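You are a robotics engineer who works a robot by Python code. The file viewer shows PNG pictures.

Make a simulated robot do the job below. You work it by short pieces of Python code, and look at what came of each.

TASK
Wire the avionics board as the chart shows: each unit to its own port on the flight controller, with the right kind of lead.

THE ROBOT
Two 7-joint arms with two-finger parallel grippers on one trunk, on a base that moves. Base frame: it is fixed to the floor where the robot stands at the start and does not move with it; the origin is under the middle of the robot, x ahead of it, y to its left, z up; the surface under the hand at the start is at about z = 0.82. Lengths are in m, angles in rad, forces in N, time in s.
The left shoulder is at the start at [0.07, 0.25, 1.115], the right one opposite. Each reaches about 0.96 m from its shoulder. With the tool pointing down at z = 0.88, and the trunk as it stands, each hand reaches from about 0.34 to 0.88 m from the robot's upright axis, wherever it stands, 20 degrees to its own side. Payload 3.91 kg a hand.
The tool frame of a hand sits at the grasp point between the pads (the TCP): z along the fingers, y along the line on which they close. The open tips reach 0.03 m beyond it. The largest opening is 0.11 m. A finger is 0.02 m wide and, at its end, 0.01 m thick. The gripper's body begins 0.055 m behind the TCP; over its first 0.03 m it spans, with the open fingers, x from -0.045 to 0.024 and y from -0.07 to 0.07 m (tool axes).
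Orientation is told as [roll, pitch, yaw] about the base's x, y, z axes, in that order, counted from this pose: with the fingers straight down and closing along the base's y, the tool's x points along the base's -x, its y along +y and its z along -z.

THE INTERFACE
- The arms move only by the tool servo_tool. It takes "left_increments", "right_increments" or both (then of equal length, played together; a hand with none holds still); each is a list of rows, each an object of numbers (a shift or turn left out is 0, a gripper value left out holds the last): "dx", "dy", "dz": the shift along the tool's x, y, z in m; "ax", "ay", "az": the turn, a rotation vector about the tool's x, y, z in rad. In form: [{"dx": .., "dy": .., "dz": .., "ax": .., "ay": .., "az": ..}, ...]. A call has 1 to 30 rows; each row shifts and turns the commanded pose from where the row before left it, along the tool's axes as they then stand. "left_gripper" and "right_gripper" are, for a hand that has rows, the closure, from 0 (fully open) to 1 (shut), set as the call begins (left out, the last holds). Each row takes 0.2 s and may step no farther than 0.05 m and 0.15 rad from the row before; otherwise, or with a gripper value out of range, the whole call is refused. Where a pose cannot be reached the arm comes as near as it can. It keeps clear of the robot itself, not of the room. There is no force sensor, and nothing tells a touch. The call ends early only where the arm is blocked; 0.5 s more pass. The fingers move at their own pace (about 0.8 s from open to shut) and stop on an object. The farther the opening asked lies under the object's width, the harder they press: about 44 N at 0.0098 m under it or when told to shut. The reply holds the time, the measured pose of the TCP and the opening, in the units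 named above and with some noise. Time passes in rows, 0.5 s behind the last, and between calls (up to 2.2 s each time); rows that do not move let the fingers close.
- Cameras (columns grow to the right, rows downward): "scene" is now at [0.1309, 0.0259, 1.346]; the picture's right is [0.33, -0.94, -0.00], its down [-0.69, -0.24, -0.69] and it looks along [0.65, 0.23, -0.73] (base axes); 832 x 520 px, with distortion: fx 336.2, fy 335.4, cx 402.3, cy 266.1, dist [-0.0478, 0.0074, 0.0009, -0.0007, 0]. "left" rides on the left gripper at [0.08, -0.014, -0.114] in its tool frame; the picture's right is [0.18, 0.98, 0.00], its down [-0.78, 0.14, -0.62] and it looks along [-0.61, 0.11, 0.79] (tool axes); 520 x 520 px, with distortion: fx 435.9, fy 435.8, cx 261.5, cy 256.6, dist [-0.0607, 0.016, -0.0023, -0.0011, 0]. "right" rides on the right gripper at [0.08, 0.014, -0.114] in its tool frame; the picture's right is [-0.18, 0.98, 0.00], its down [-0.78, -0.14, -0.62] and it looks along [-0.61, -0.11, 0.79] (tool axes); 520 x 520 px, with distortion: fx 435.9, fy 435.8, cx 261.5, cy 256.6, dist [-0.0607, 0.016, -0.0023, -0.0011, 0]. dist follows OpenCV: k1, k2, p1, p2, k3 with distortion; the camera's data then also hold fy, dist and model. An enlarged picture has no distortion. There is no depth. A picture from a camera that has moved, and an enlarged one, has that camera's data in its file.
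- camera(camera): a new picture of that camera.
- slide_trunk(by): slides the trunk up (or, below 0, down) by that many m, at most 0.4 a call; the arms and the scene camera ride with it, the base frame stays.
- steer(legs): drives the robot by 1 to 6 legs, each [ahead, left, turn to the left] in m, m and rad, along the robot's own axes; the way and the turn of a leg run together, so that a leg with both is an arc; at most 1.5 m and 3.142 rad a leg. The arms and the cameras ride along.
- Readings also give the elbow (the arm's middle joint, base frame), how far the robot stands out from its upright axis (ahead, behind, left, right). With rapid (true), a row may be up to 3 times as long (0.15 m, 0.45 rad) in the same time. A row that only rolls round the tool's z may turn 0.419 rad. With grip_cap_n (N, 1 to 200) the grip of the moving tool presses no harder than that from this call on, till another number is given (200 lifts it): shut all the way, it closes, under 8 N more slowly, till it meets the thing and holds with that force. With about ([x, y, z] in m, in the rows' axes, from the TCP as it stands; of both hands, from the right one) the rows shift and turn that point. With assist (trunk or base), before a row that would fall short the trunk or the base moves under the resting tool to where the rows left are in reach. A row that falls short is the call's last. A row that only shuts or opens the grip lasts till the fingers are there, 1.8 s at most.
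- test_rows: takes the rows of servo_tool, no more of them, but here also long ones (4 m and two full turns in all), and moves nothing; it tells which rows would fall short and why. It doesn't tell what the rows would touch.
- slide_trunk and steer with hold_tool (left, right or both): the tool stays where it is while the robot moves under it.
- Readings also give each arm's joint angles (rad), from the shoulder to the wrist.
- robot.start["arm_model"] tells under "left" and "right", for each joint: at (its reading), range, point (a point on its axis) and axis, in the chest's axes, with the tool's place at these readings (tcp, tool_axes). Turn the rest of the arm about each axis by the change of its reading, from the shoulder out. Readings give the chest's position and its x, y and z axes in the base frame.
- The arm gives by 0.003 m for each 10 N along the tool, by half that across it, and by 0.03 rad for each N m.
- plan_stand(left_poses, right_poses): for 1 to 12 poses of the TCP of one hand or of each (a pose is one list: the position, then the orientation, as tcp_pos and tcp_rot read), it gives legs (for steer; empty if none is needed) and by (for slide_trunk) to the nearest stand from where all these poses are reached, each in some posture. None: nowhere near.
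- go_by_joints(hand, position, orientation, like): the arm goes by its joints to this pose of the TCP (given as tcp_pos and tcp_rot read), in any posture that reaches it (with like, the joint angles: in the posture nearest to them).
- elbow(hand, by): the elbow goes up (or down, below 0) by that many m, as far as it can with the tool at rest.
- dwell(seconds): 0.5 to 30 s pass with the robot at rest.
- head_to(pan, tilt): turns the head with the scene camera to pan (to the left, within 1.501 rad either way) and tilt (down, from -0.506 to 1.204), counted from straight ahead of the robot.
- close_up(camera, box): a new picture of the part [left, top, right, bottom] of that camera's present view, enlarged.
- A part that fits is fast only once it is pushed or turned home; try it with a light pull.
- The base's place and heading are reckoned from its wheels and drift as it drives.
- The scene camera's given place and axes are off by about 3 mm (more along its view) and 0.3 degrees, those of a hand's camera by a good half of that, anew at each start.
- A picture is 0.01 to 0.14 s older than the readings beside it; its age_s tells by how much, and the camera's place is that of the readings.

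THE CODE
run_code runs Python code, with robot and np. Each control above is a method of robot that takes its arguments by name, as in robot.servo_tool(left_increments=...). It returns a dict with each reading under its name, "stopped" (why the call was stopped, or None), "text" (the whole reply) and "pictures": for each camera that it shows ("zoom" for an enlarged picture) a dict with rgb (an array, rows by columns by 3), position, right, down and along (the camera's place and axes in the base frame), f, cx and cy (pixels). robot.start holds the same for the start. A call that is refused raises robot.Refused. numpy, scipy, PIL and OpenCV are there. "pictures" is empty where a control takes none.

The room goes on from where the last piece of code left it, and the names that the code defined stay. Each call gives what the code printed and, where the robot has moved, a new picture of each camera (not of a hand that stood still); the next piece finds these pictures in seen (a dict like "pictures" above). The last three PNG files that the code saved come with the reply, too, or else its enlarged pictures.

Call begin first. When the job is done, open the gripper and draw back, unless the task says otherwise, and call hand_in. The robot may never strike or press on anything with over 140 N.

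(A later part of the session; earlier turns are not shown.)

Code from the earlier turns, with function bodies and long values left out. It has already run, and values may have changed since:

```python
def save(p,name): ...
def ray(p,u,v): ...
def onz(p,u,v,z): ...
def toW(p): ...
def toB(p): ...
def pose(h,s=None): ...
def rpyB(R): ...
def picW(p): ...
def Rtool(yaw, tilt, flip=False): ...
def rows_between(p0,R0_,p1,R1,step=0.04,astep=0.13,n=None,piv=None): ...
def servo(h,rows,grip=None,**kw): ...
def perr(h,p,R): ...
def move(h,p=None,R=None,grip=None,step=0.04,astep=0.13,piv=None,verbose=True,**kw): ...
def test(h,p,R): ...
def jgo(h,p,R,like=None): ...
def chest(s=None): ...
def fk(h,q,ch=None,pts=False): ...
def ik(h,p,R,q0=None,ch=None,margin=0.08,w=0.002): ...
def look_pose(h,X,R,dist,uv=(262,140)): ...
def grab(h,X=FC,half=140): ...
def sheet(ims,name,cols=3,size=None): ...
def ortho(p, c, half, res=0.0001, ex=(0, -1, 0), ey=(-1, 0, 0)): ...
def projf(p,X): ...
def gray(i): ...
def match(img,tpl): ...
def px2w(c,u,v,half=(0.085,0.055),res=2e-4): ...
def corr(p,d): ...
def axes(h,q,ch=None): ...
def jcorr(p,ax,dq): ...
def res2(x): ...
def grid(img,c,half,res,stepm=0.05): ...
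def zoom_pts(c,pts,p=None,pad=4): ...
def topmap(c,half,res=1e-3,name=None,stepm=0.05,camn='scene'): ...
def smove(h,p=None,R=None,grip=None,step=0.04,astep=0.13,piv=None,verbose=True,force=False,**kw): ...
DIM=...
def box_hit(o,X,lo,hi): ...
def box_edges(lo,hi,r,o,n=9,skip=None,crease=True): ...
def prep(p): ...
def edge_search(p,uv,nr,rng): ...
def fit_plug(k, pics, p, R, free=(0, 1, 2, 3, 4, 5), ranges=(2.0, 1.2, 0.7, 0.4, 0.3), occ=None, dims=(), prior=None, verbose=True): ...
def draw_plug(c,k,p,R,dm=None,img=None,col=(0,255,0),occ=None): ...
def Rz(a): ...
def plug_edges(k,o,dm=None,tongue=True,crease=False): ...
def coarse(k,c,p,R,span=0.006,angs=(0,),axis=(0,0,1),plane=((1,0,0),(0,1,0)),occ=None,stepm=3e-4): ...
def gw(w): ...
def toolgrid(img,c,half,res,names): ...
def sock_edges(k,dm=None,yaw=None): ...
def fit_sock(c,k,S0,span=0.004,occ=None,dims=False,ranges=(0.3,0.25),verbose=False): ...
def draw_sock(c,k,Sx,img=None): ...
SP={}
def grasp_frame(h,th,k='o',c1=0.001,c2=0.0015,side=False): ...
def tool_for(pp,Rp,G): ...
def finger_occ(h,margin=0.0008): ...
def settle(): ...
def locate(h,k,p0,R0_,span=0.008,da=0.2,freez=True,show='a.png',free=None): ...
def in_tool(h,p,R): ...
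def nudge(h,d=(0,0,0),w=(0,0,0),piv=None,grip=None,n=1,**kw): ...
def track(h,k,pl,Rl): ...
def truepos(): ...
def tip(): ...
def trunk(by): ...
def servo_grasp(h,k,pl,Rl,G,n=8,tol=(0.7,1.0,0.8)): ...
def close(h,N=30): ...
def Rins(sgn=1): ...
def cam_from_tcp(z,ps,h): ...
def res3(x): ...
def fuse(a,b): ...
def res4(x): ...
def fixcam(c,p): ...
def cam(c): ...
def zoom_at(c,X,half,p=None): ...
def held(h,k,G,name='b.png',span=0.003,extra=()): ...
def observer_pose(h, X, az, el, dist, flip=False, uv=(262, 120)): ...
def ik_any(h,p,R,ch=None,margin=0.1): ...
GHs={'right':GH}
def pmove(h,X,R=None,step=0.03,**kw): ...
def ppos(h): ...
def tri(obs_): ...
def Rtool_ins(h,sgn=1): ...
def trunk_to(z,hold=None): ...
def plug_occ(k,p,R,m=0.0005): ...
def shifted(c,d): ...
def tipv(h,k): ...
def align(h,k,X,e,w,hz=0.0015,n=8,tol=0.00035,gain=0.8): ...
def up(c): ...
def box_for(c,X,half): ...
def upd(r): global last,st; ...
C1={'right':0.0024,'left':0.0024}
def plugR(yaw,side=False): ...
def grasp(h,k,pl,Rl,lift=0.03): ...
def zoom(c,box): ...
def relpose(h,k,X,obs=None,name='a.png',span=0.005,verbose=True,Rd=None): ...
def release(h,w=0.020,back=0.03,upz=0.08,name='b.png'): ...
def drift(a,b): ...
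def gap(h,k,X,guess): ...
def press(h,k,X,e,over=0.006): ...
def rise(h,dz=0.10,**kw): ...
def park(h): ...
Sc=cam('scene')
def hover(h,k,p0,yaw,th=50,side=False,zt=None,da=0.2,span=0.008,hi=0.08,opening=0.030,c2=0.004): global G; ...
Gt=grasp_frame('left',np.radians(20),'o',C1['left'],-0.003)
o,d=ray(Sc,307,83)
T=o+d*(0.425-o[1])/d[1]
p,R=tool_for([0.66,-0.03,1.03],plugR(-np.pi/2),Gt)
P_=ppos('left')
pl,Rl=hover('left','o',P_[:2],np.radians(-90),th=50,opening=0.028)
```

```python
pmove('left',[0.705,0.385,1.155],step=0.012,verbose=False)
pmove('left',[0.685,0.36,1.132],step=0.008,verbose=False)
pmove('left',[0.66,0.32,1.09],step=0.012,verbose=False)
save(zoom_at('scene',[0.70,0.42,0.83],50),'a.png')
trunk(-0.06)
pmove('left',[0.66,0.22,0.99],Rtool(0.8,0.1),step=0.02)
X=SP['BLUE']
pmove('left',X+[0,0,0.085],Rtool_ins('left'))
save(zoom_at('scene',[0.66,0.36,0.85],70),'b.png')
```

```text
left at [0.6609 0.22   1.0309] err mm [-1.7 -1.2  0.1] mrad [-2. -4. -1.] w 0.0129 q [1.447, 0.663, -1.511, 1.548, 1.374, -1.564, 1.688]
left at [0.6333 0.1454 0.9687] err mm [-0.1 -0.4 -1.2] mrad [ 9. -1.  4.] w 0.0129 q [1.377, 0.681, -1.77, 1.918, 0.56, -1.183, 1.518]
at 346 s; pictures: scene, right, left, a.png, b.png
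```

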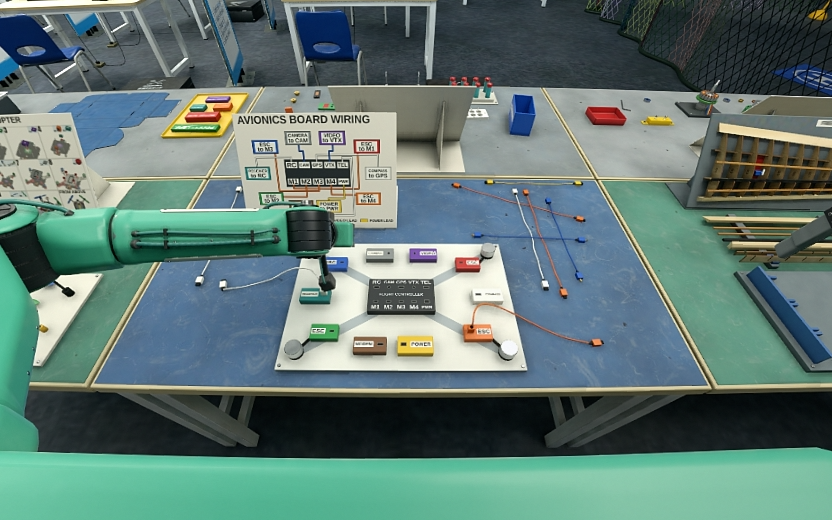

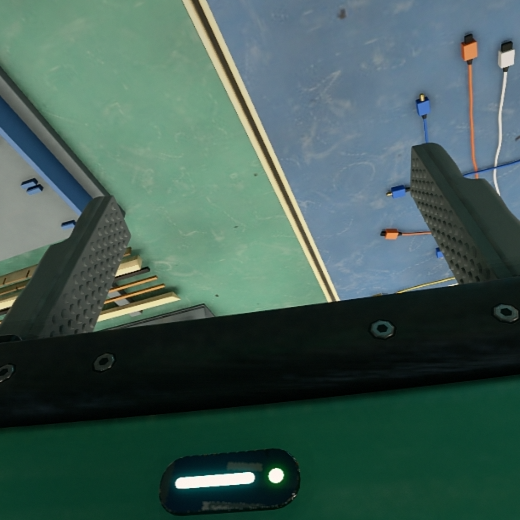

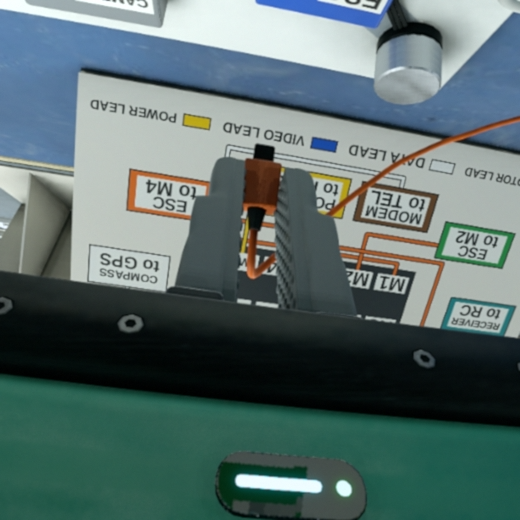

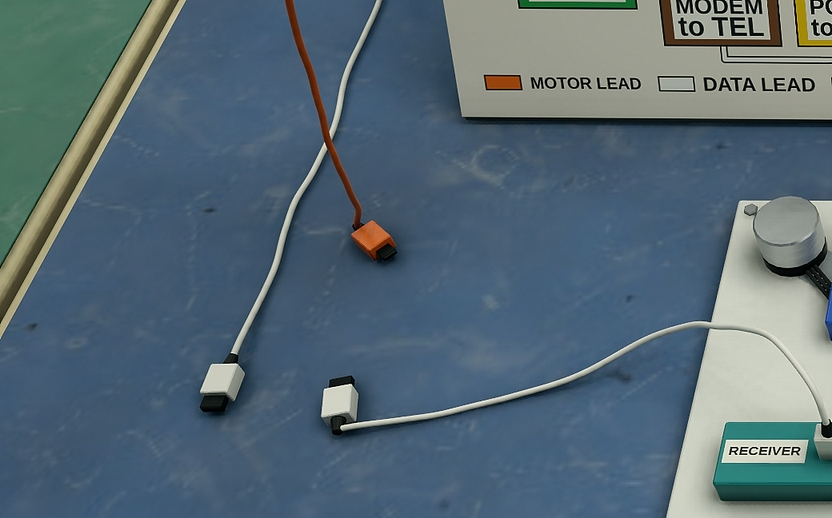

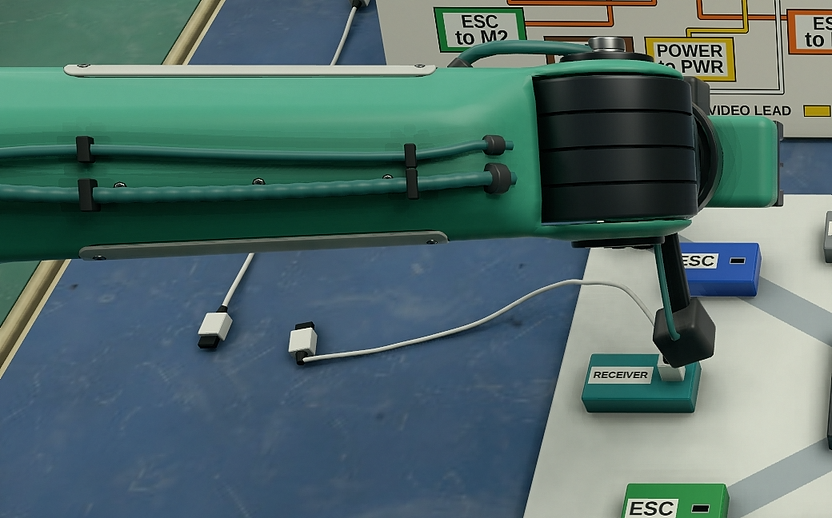

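```python
def observe(h,X,az,el=30,dist=0.28,via=(0,0,0.08),grip=0.0):
    p,R=observer_pose(h,X,np.radians(az),np.radians(el),dist); smove(h,p+via,R,grip=grip,verbose=False); smove(h,p,R)
def approach(h,k,X,sgn=1,R=None):
    pmove(h,X+[0,0,0.016],Rtool_ins(h,sgn) if R is None else R,step=0.02)
    GHs[h]=held(h,k,GHs[h],name=None)
    e,w=relpose(h,k,X,name='b.png'); return align(h,k,X,e,w)
trunk_to(1.20,'left')
observe('right',X,-80,via=(0,-0.05,0.08))
e,w=approach('left','o',X)
```

```text
right at [0.6733 0.0368 0.953 ] err mm [ 1.5  0.  -0.2] mrad [-0.  1.  2.] w 0.1099 q [1.452, 0.328, -1.644, 1.229, 2.103, -1.004, -1.059]
left at [0.6337 0.1443 0.8975] err mm [-0.5  0.7  1. ] mrad [ 3.  0. -5.] w 0.0129 q [1.365, 0.67, -1.758, 1.916, 0.555, -1.206, 1.518]
fit o n 36 median mm 0.027 inl 1.00 {}
held: in tool [0.0028 0.0004 0.041 ] slip mm (a,w,t) [ 0.04 -0.06  0.02] turn deg [ 0.  -0.5 -0.1] width 0.0129
 tip-socket mm [ 0.1  -0.81  6.54] own view only [ 0.14 -0.79  6.48] tilt deg [-0.  -1.1  1.4]
cmd [-0.06  0.48 -3.03] tip-socket mm [ 0.98 -0.82  3.9 ] own view only [ 0.86 -0.81  3.89] tilt deg [ 0.3 -0.3  1.2]
cmd [-0.78  0.66 -1.44] tip-socket mm [ 0.48 -0.49  3.28] own view only [-0.6  -0.56  3.77] tilt deg [ 0.4 -0.1  1.1]
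cmd [-0.29  0.29 -0.89] tip-socket mm [-0.22 -0.26  2.22] own view only [ 0.37 -0.2   1.82] tilt deg [ 0.3 -0.1  1.4]
at 357 s; pictures: scene, right, left, b.png, a.png
```

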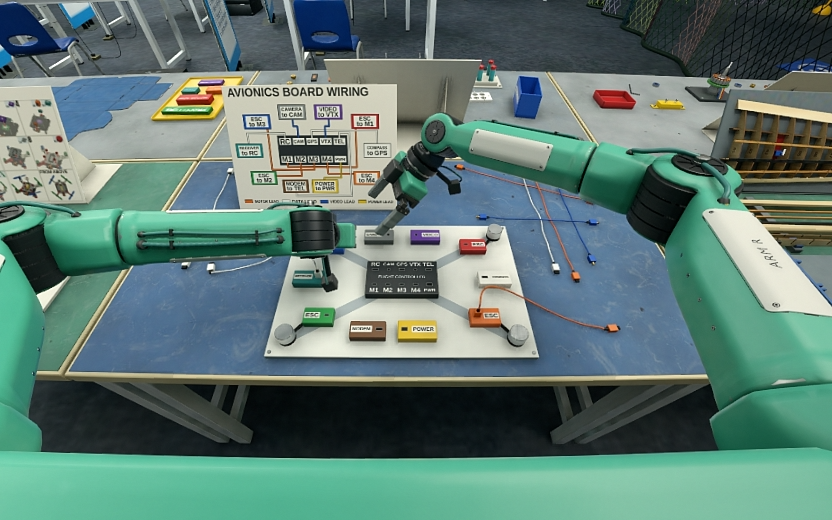

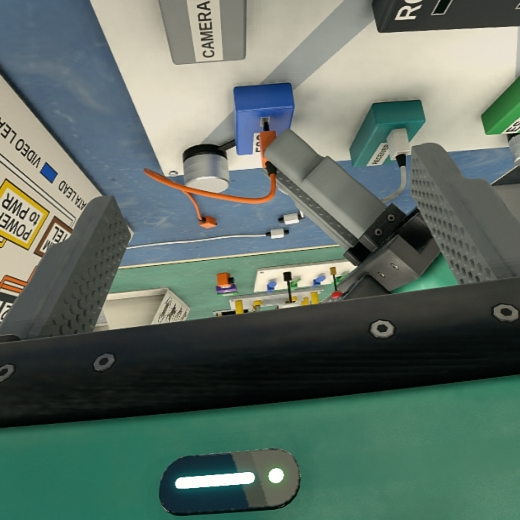

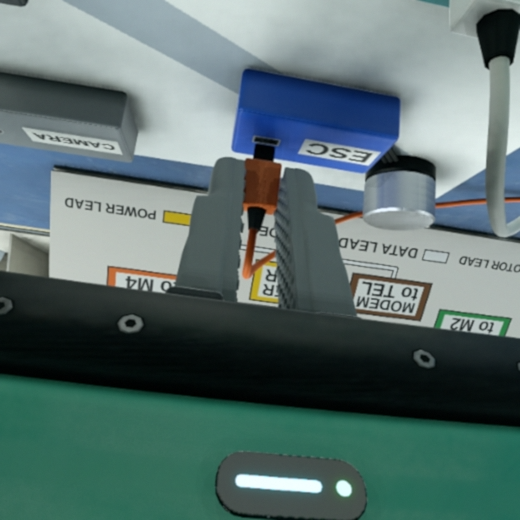

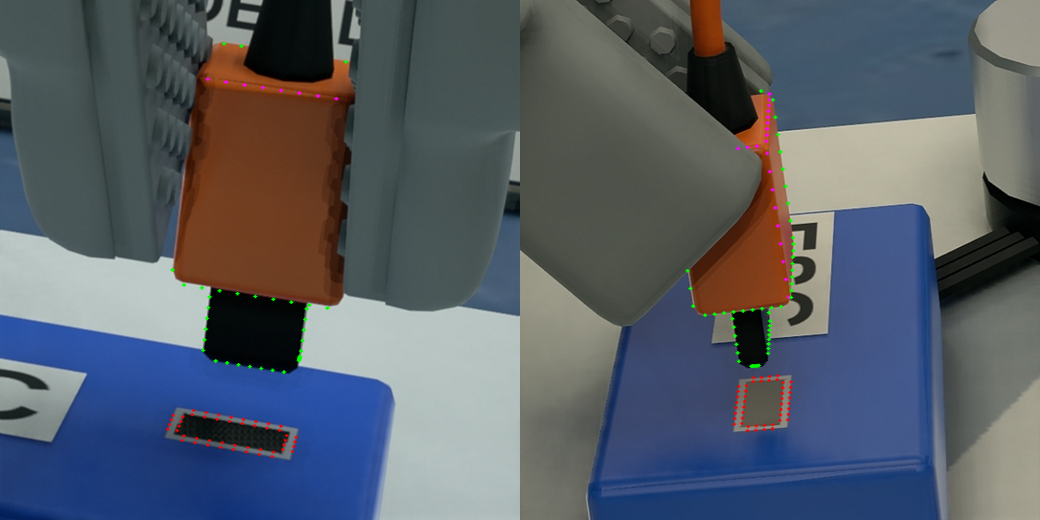

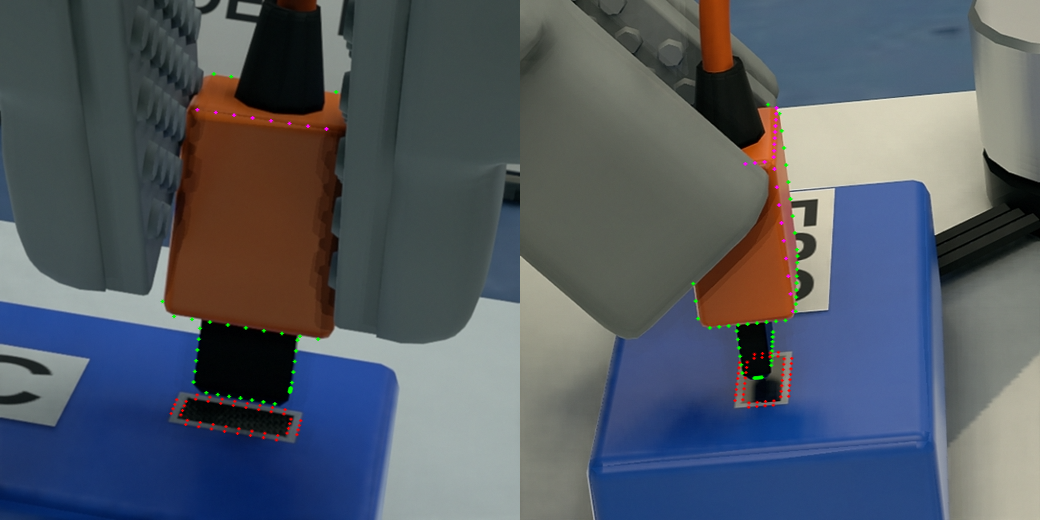

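```python
def finish(h,k,X,e,**kw):
    ok=press(h,k,X,e); print('ok',ok)
    if ok:
        release(h,**kw); g,c=gap(h,k,X,0.001); print('released gap %.2f'%(g*1e3))
    return ok
finish('left','o',X,e)
```

```text
gap mm 5.86
gap mm -0.03
gap mm -0.07 overtravel 0.0080
light pull: gap mm -0.00
ok True
released gap -0.04
at 363 s; pictures: scene, left, a.png, b.png
```

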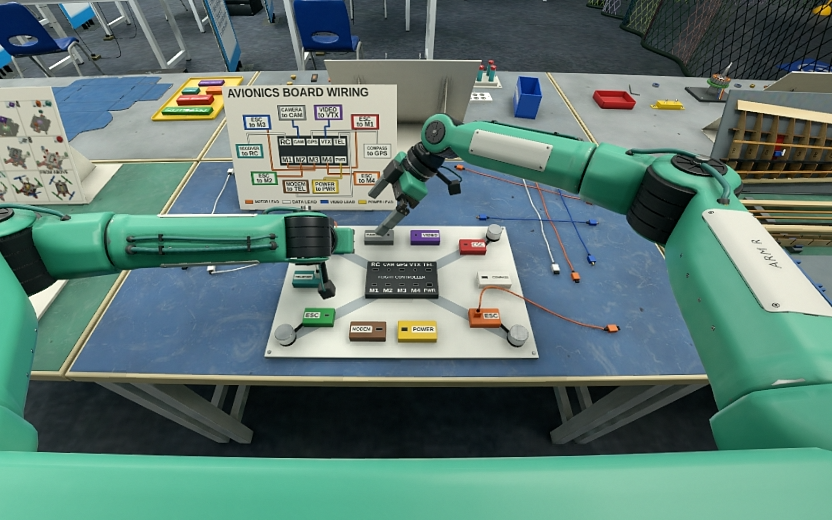

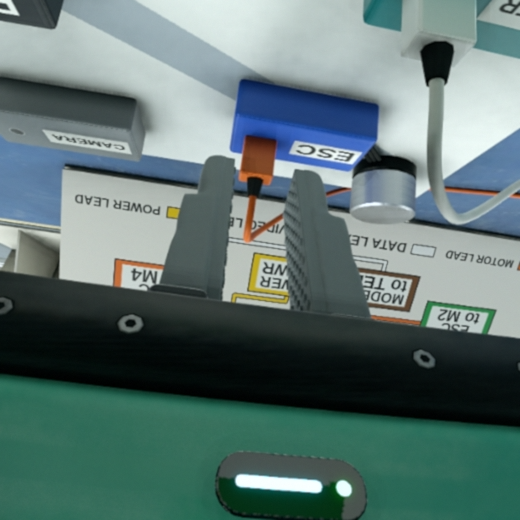

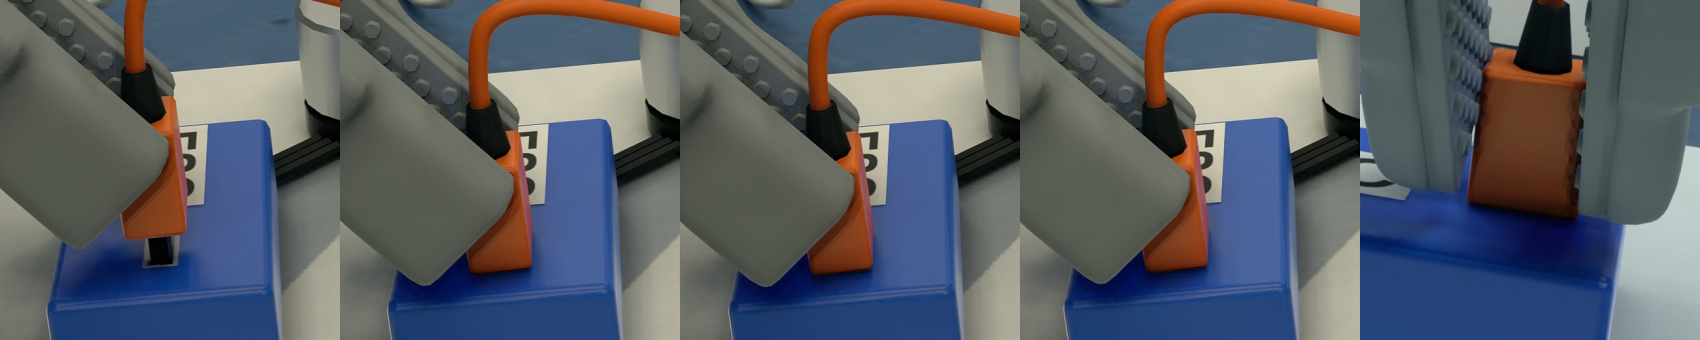

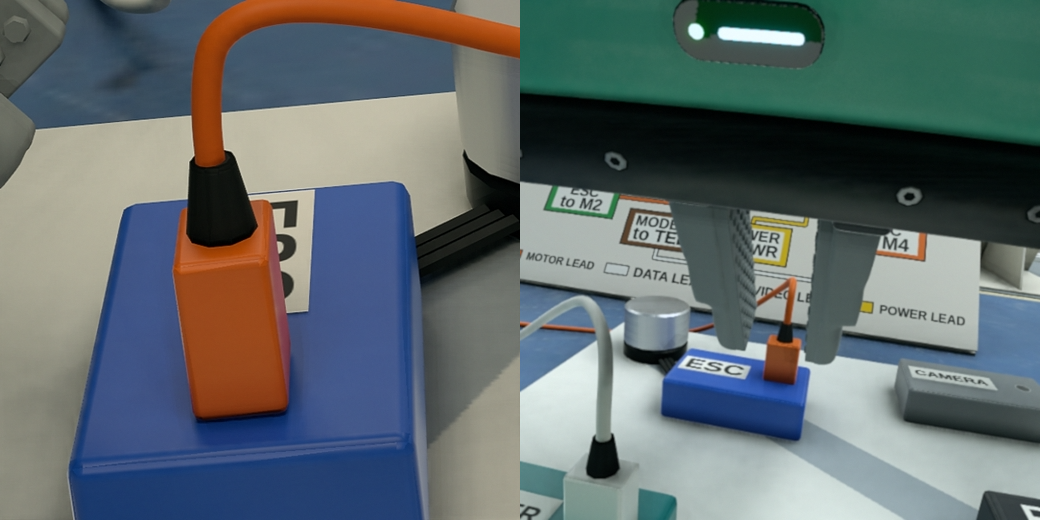

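```python
rise('left'); rise('right',0.08); park('left'); park('right')
S=cam('scene')
sheet([zoom_at('scene',X_,44,S)['rgb'][130:390,208:624] for X_ in ([0.68,0.41,0.825],[0.61,0.44,0.825],[0.445,-0.425,0.825])],'b.png',3,340)
topmap([0.66,0.0,0.832],(0.56,0.30),8e-4,'a.png');
```

```text
at 373 s; pictures: scene, right, left, b.png, a.png
```

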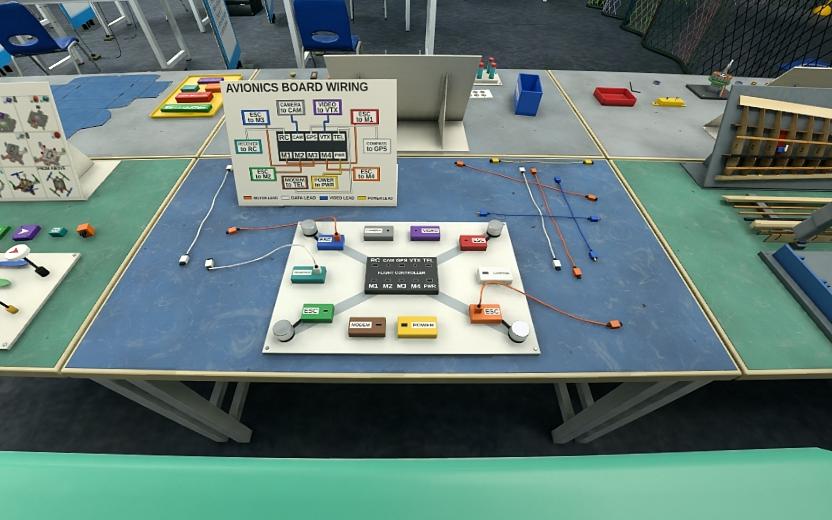

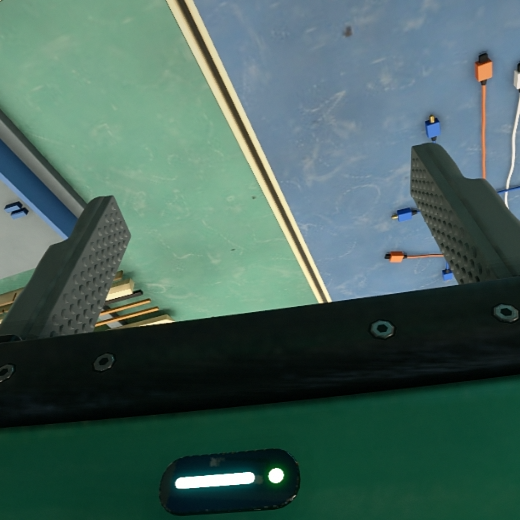

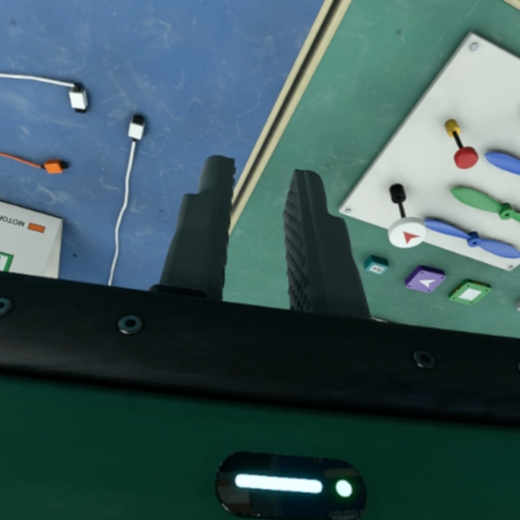

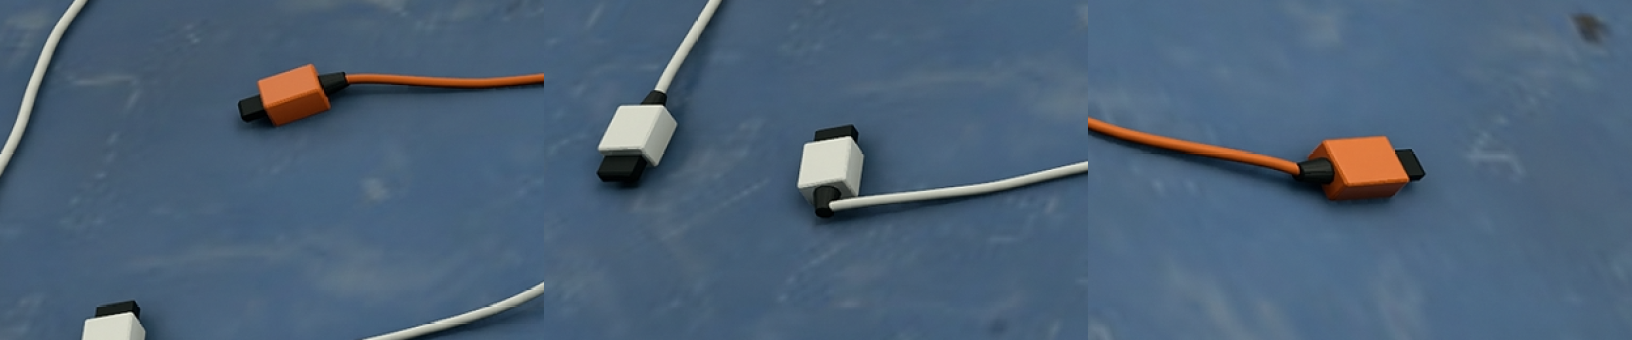

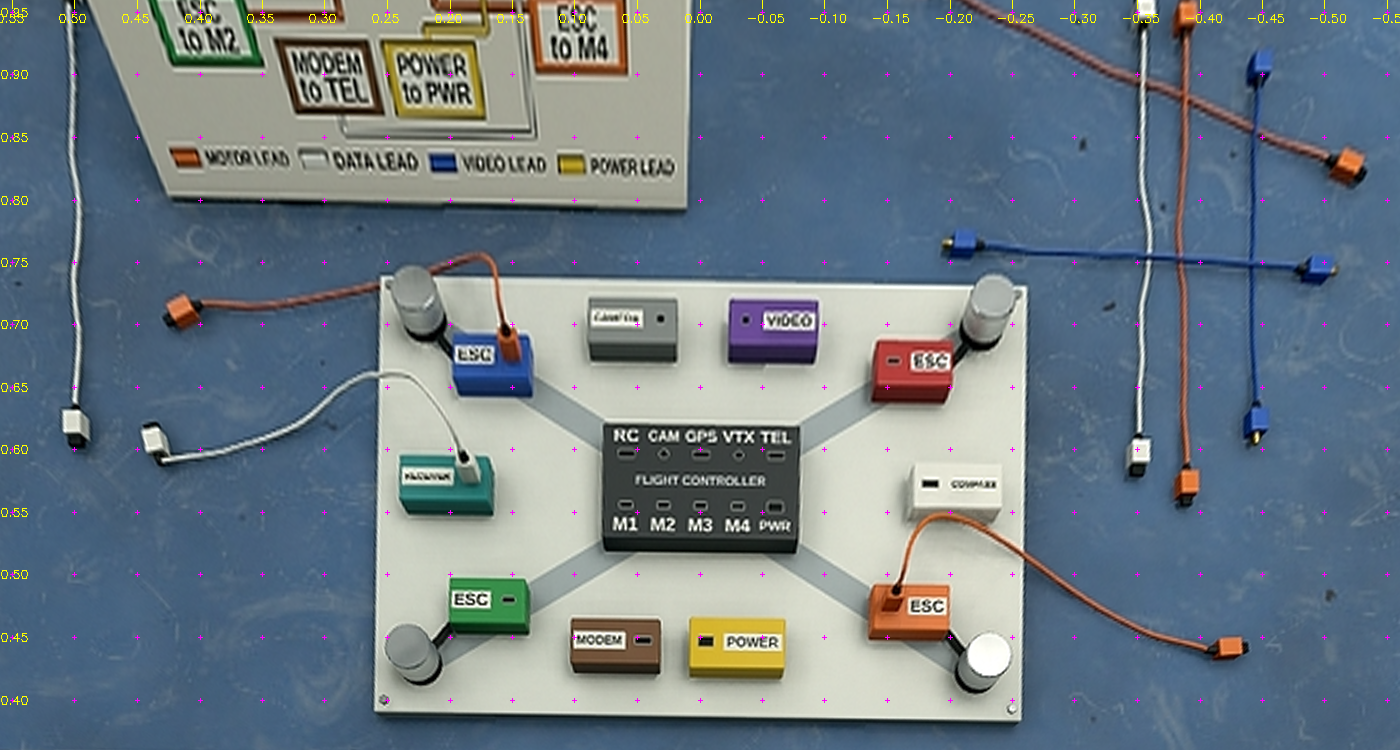

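```python
def pre(h,X,yaw,th=50,k='o'):
    g=grasp_frame(h,np.radians(th),k,C1[h],0.004); return tool_for(X,plugR(yaw),g)
p,R=pre('right',[0.70,-0.25,1.0],np.pi/2); print(test('right',p,R),ik_any('right',p,R))
p,R=pre('right',[0.768,-0.205,0.8245],np.pi/2); print(test('right',p,R),ik('right',p,R))
```

```text
every row is in reach [ 1.5607  0.8411 -1.685   1.1858 -0.6603  1.2374 -1.4366]
every row is in reach (array([ 1.2135,  0.4595, -1.3915,  0.588 ,  2.282 , -1.316 ,  1.4501]), np.float64(7.933995002952806e-05))
at 373 s; pictures: scene
```

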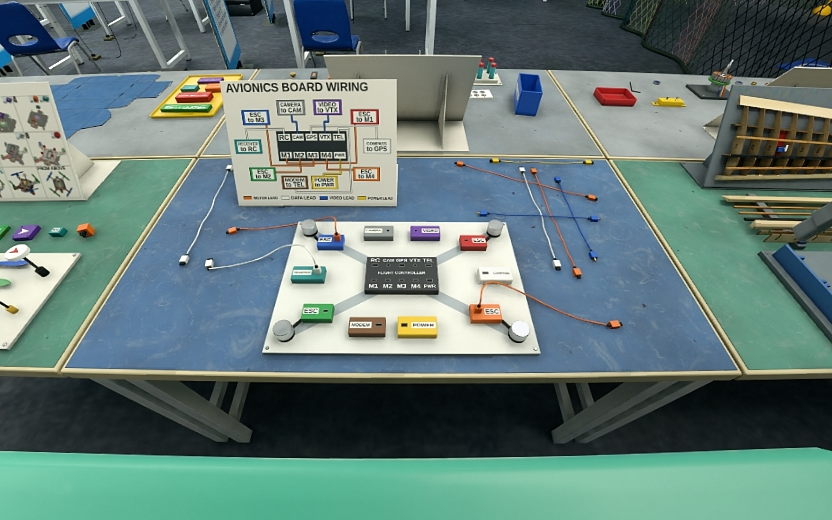

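```python
trunk_to(1.17)
p,R=pre('right',[0.70,-0.25,1.0],np.pi/2); smove('right',p,R)
pl,Rl=hover('right','b',[0.768,-0.201],np.radians(88))
```

```text
right at [ 0.7018 -0.2853  1.0238] err mm [-1.8  1.9  0.5] mrad [-0.  3.  1.] w 0.1099 q [1.634, 0.848, -1.763, 1.203, 2.532, -1.227, 1.698]
right at [ 0.767  -0.2334  0.9265] err mm [-0.2 -1.   2.3] mrad [-0. -1. -3.] w 0.0675 q [1.431, 0.609, -1.642, 0.888, 2.47, -1.208, 1.623]
fit b n 66 median mm 0.031 inl 0.98 {}
plug fixed-z [ 0.7726 -0.2048  0.8245] free [ 0.7726 -0.2037  0.8214] yaw deg 87.8 a_z 0.000
at 380 s; pictures: scene, right, left, a.png
```

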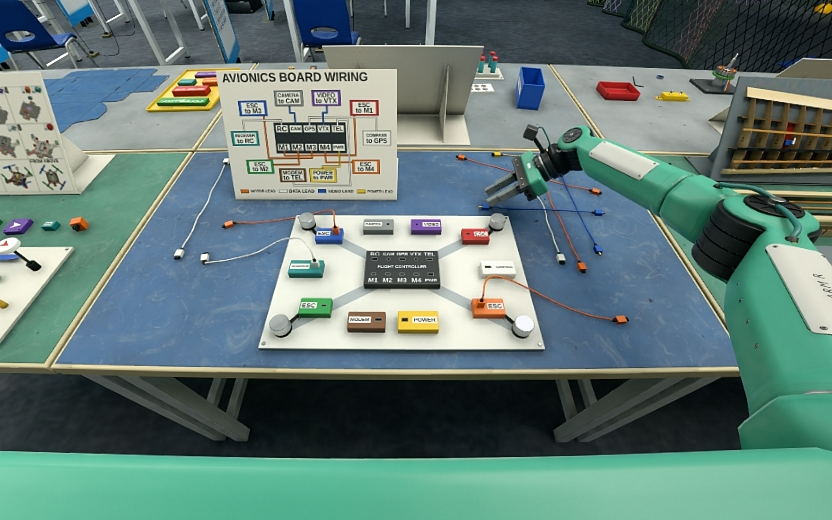

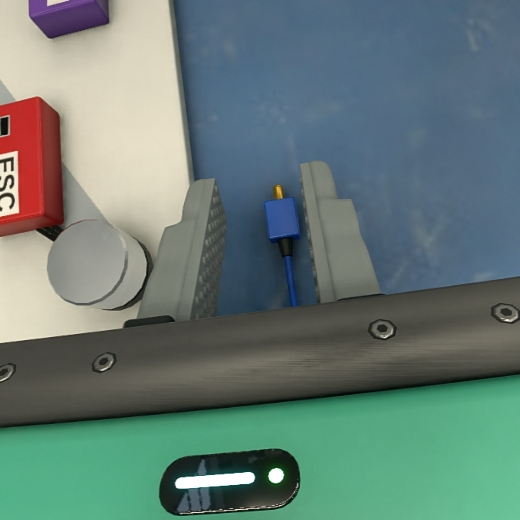

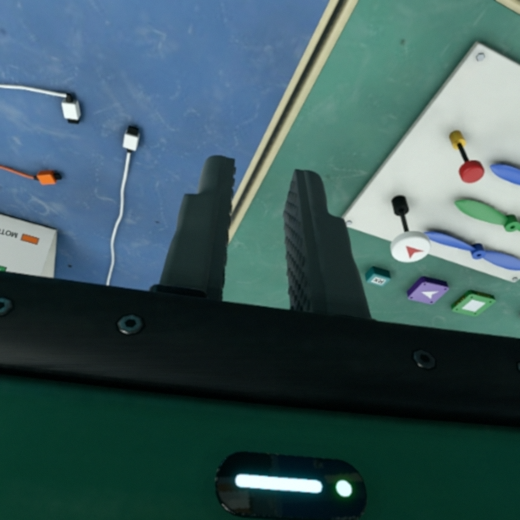

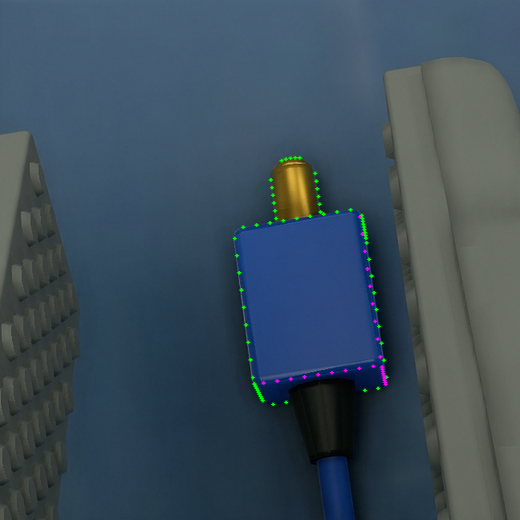

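```python
DIM['b'].update(L=0.01785,W=0.0138)
pl,Rl=locate('right','b',pl+[0,0,0.002],Rl,span=0.003,da=0.05,show=None)
grasp('right','b',pl,Rl,lift=0.05)
pmove('right',[0.76,-0.28,0.98],Rtool(-np.pi/2,-0.2))
trunk(0.06)
pmove('right',[0.75,-0.43,1.10],Rtool(-np.pi/2,-0.1),step=0.02)
settle()
save(zoom_at('scene',[0.75,-0.45,0.92],70),'a.png')
```

```text
fit b n 66 median mm 0.036 inl 0.98 {}
plug fixed-z [ 0.7727 -0.2044  0.8234] free [ 0.7727 -0.2044  0.8236] yaw deg 87.8 a_z 0.000
 grasp err a,side,z mm [ 0.9 -0.1 -5.3] mrad [ 4. -1. -3.]
 grasp err a,side,z mm [-1.2  0.5 -1.8] mrad [-4. -2. -3.]
 grasp err a,side,z mm [-0.9  0.2 -0.9] mrad [-0. -3. -4.]
 grasp err a,side,z mm [ 0.3 -0.2  0.6] mrad [-4. -1. -4.]
fit b n 32 median mm 0.019 inl 1.00 {}
held: in tool [ 0.0041 -0.      0.0422] slip mm (a,w,t) [1.55 0.   0.42] turn deg [0.  0.2 0. ] width 0.0129
right at [ 0.7589 -0.2909  1.0193] err mm [ 1.1 -1.5  1.2] mrad [-1.  4. -1.] w 0.0129 q [1.761, 0.583, -1.866, 1.012, 1.993, -1.414, 1.943]
right at [ 0.7491 -0.4383  1.1412] err mm [ 0.9 -0.   0.3] mrad [ 2. -2.  0.] w 0.0129 q [1.84, 0.693, -1.878, 0.86, 1.909, -1.592, 1.71]
at 394 s; pictures: scene, right, left, b.png, a.png
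```

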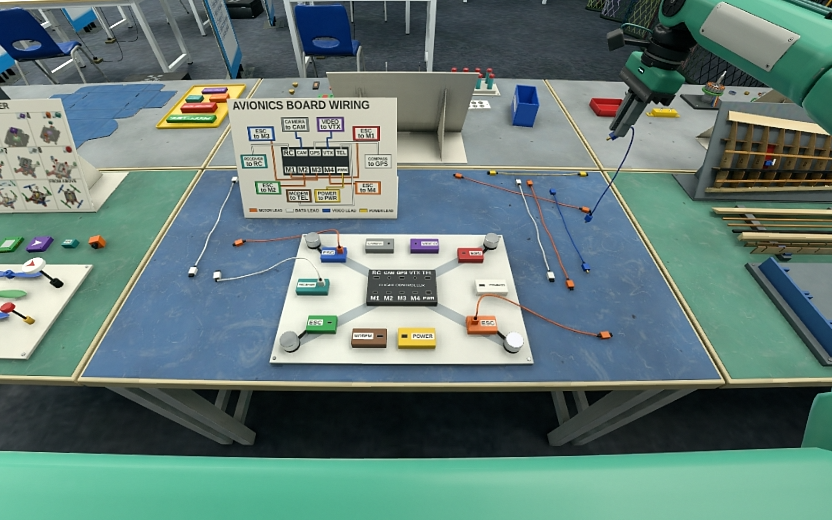

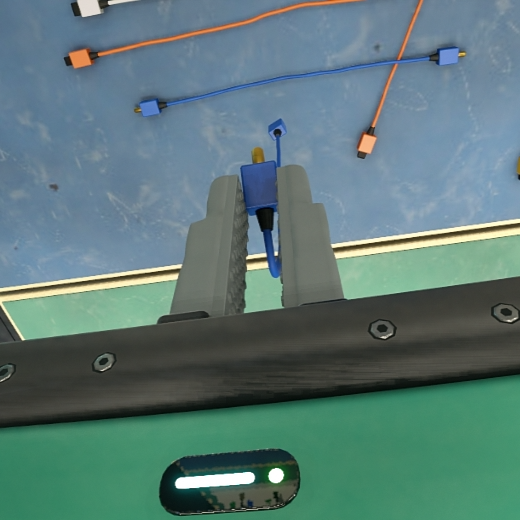

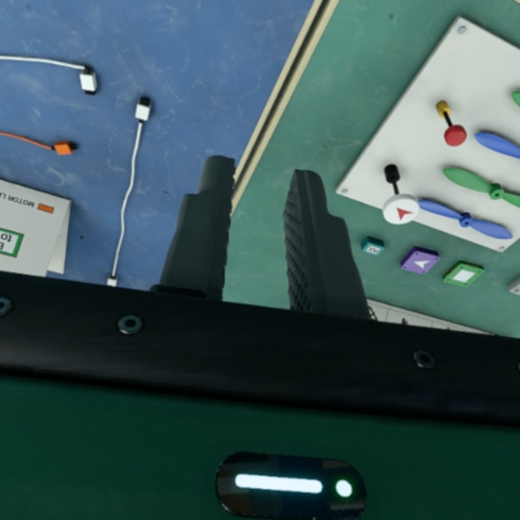

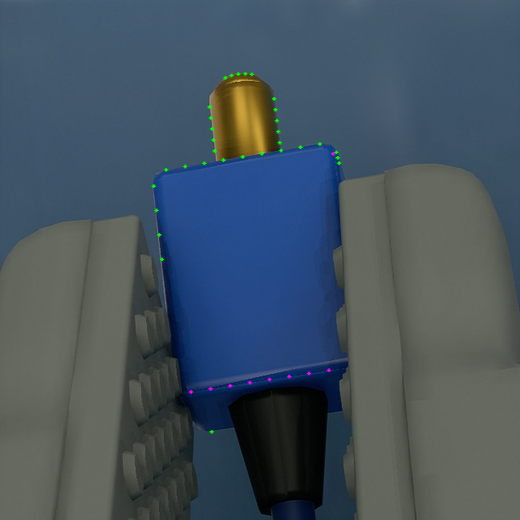

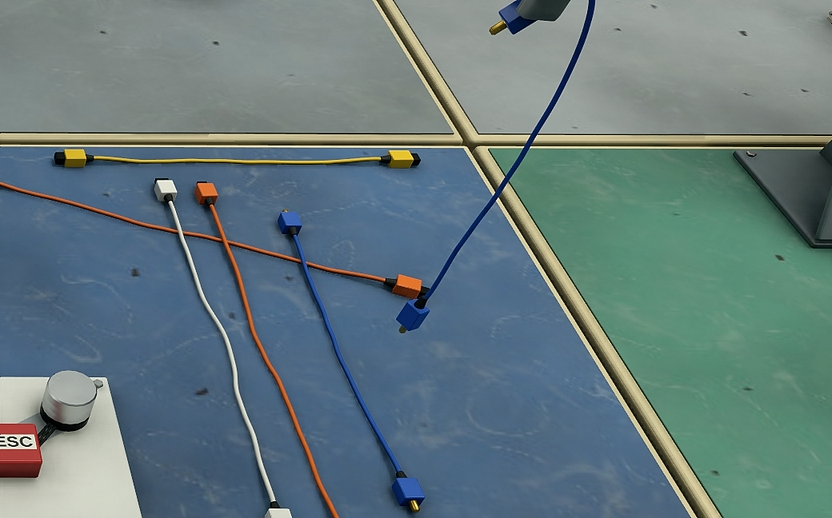

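```python
Xt=tri([(cam('scene'),588,218),(cam('right'),277,128)]); print(Xt,Xt-ppos('right'))
pmove('right',[0.80,-0.14,1.09],Rtool(-0.7,0.3),step=0.02); upd(robot.dwell(seconds=1.5))
save(zoom_at('scene',[0.83,-0.17,0.88],60),'a.png')
```

```text
[ 0.7504 -0.4814  0.8716] [ 0.0015 -0.0509 -0.2277]
right at [ 0.7913 -0.133   1.1325] err mm [ 2.2 -1.5 -1. ] mrad [-2.  8.  1.] w 0.0129 q [1.855, 0.229, -1.922, 0.983, 1.658, -1.435, 1.421]
at 402 s; pictures: scene, right, a.png
```

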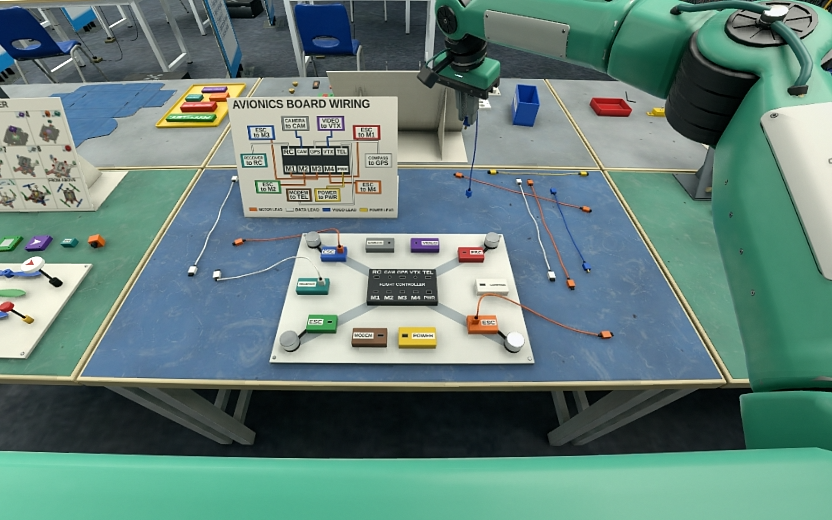

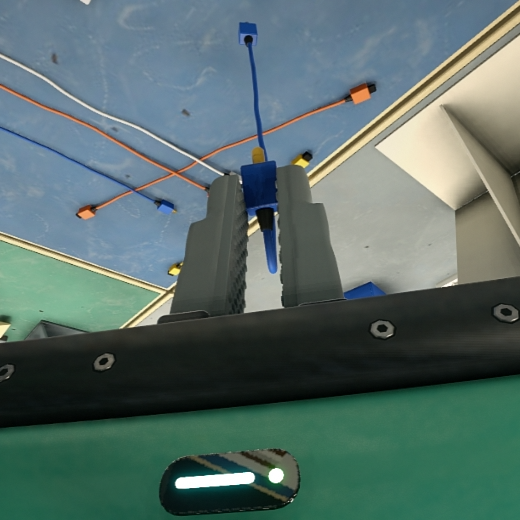

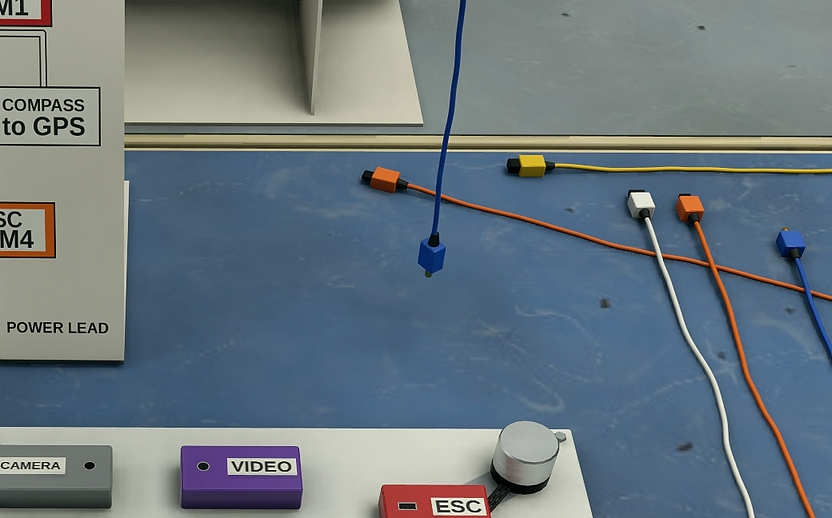

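```python
pmove('right',[0.795,-0.135,1.045],step=0.012,verbose=False)
pmove('right',[0.77,-0.10,1.015],step=0.010,verbose=False)
pmove('right',[0.73,-0.04,0.97],Rtool(-0.4,0.45),step=0.015,verbose=False)
X=SP['CAMERA']
pmove('right',X+[0,0,0.06],Rtool_ins('right'),step=0.02)
smove('left',[0.55,0.30,1.10],Rtool(-0.9,0.3),grip=0.0)
observe('left',X,85,via=(0,0.03,0.08))
e,w=approach('right','b',X)
```

```text
right at [0.6616 0.0297 0.9446] err mm [1.  0.3 0.5] mrad [-1. -4. -0.] w 0.0129 q [1.742, 0.106, -2.166, 1.606, 0.93, -1.038, 1.855]
left at [0.5492 0.2981 1.099 ] err mm [0.8 1.9 1. ] mrad [ 4. -4. -1.] w 0.1098 q [1.485, 1.134, -1.368, 1.995, 1.6, -1.396, -0.04]
left at [0.6935 0.1373 0.954 ] err mm [-0.8  0.3 -2.1] mrad [-4. -6. -5.] w 0.1098 q [1.197, 0.593, -1.283, 1.257, 1.883, -1.211, -1.152]
right at [0.6636 0.0312 0.9022] err mm [-1.  -1.2 -1.1] mrad [ 2.  2. -7.] w 0.0129 q [1.655, 0.08, -2.203, 1.548, 0.841, -1.012, 1.897]
fit b n 32 median mm 0.027 inl 1.00 {}
held: in tool [ 0.0041 -0.      0.0423] slip mm (a,w,t) [ 0.11  0.02 -0.11] turn deg [ 0.  -0.7 -0.1] width 0.0129
 tip-socket mm [1.68 0.03 8.53] own view only [0.89 0.12 8.9 ] tilt deg [-0.1  0.2 -0. ]
cmd [-1.34 -0.03 -4.22] tip-socket mm [0.35 0.02 3.89] own view only [ 1.42 -0.11  3.4 ] tilt deg [-0.1  0.3 -0. ]
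cmd [-0.21 -0.01 -1.44] tip-socket mm [ 0.3  -0.06  2.11] own view only [ 0.25 -0.09  2.21] tilt deg [-0.1  0.5 -0. ]
at 418 s; pictures: scene, right, left, b.png, a.png
```

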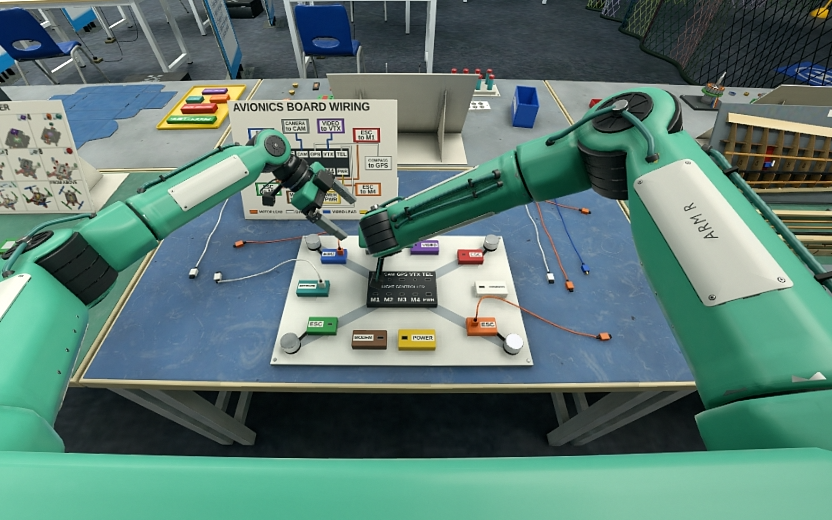

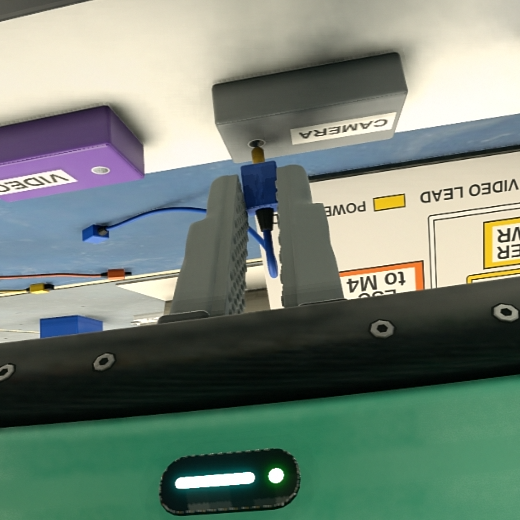

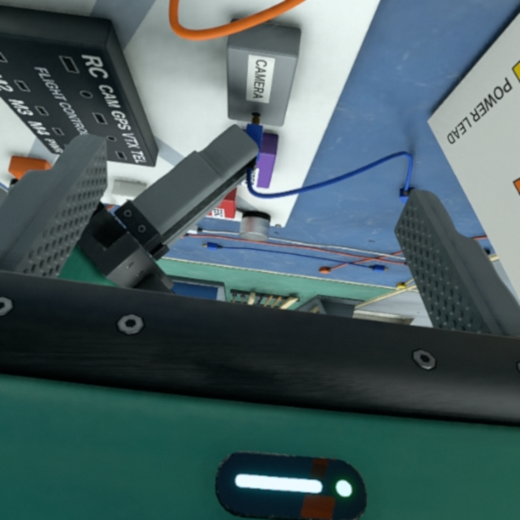

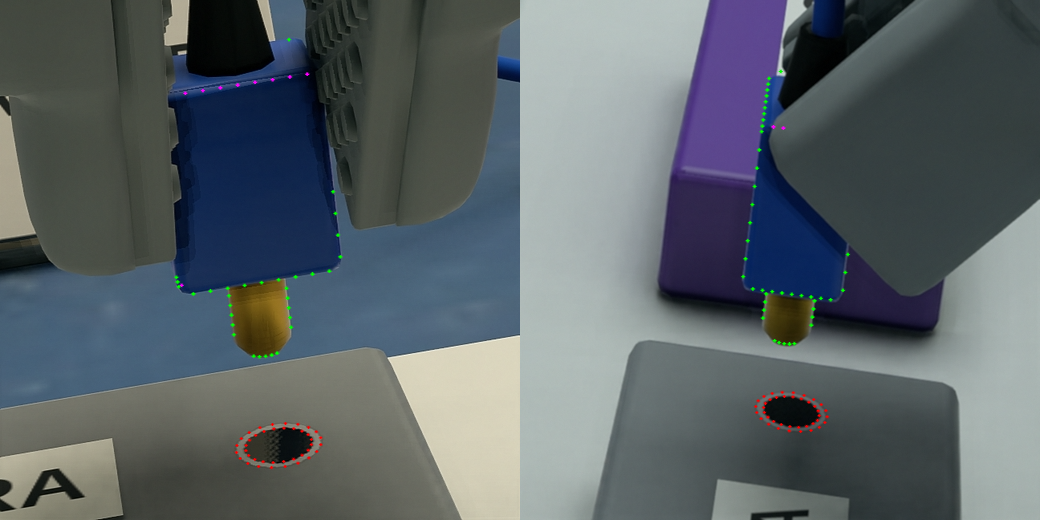

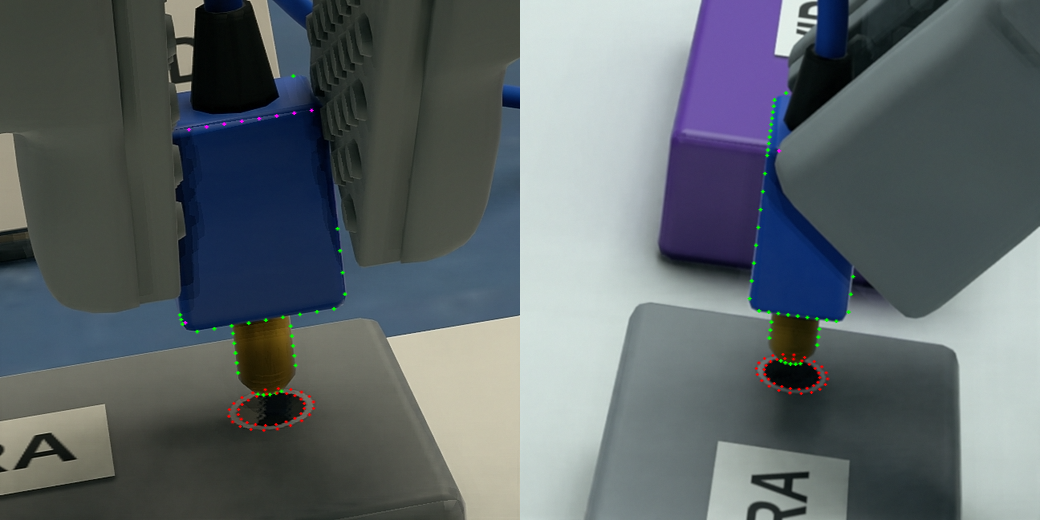

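```python
ok=finish('right','b',X,e)
if ok:
    rise('left',0.10); rise('right',0.10); park('left'); smove('right',[0.55,-0.40,1.12],Rtool(0,0.3),verbose=False)
    topmap([0.76,-0.10,0.832],(0.20,0.16),4e-4,'c.png')
```

```text
gap mm 5.76
gap mm -0.02
gap mm -0.03 overtravel 0.0080
light pull: gap mm -0.14
ok True
released gap 0.04
at 433 s; pictures: scene, right, left, a.png, b.png, c.png
```

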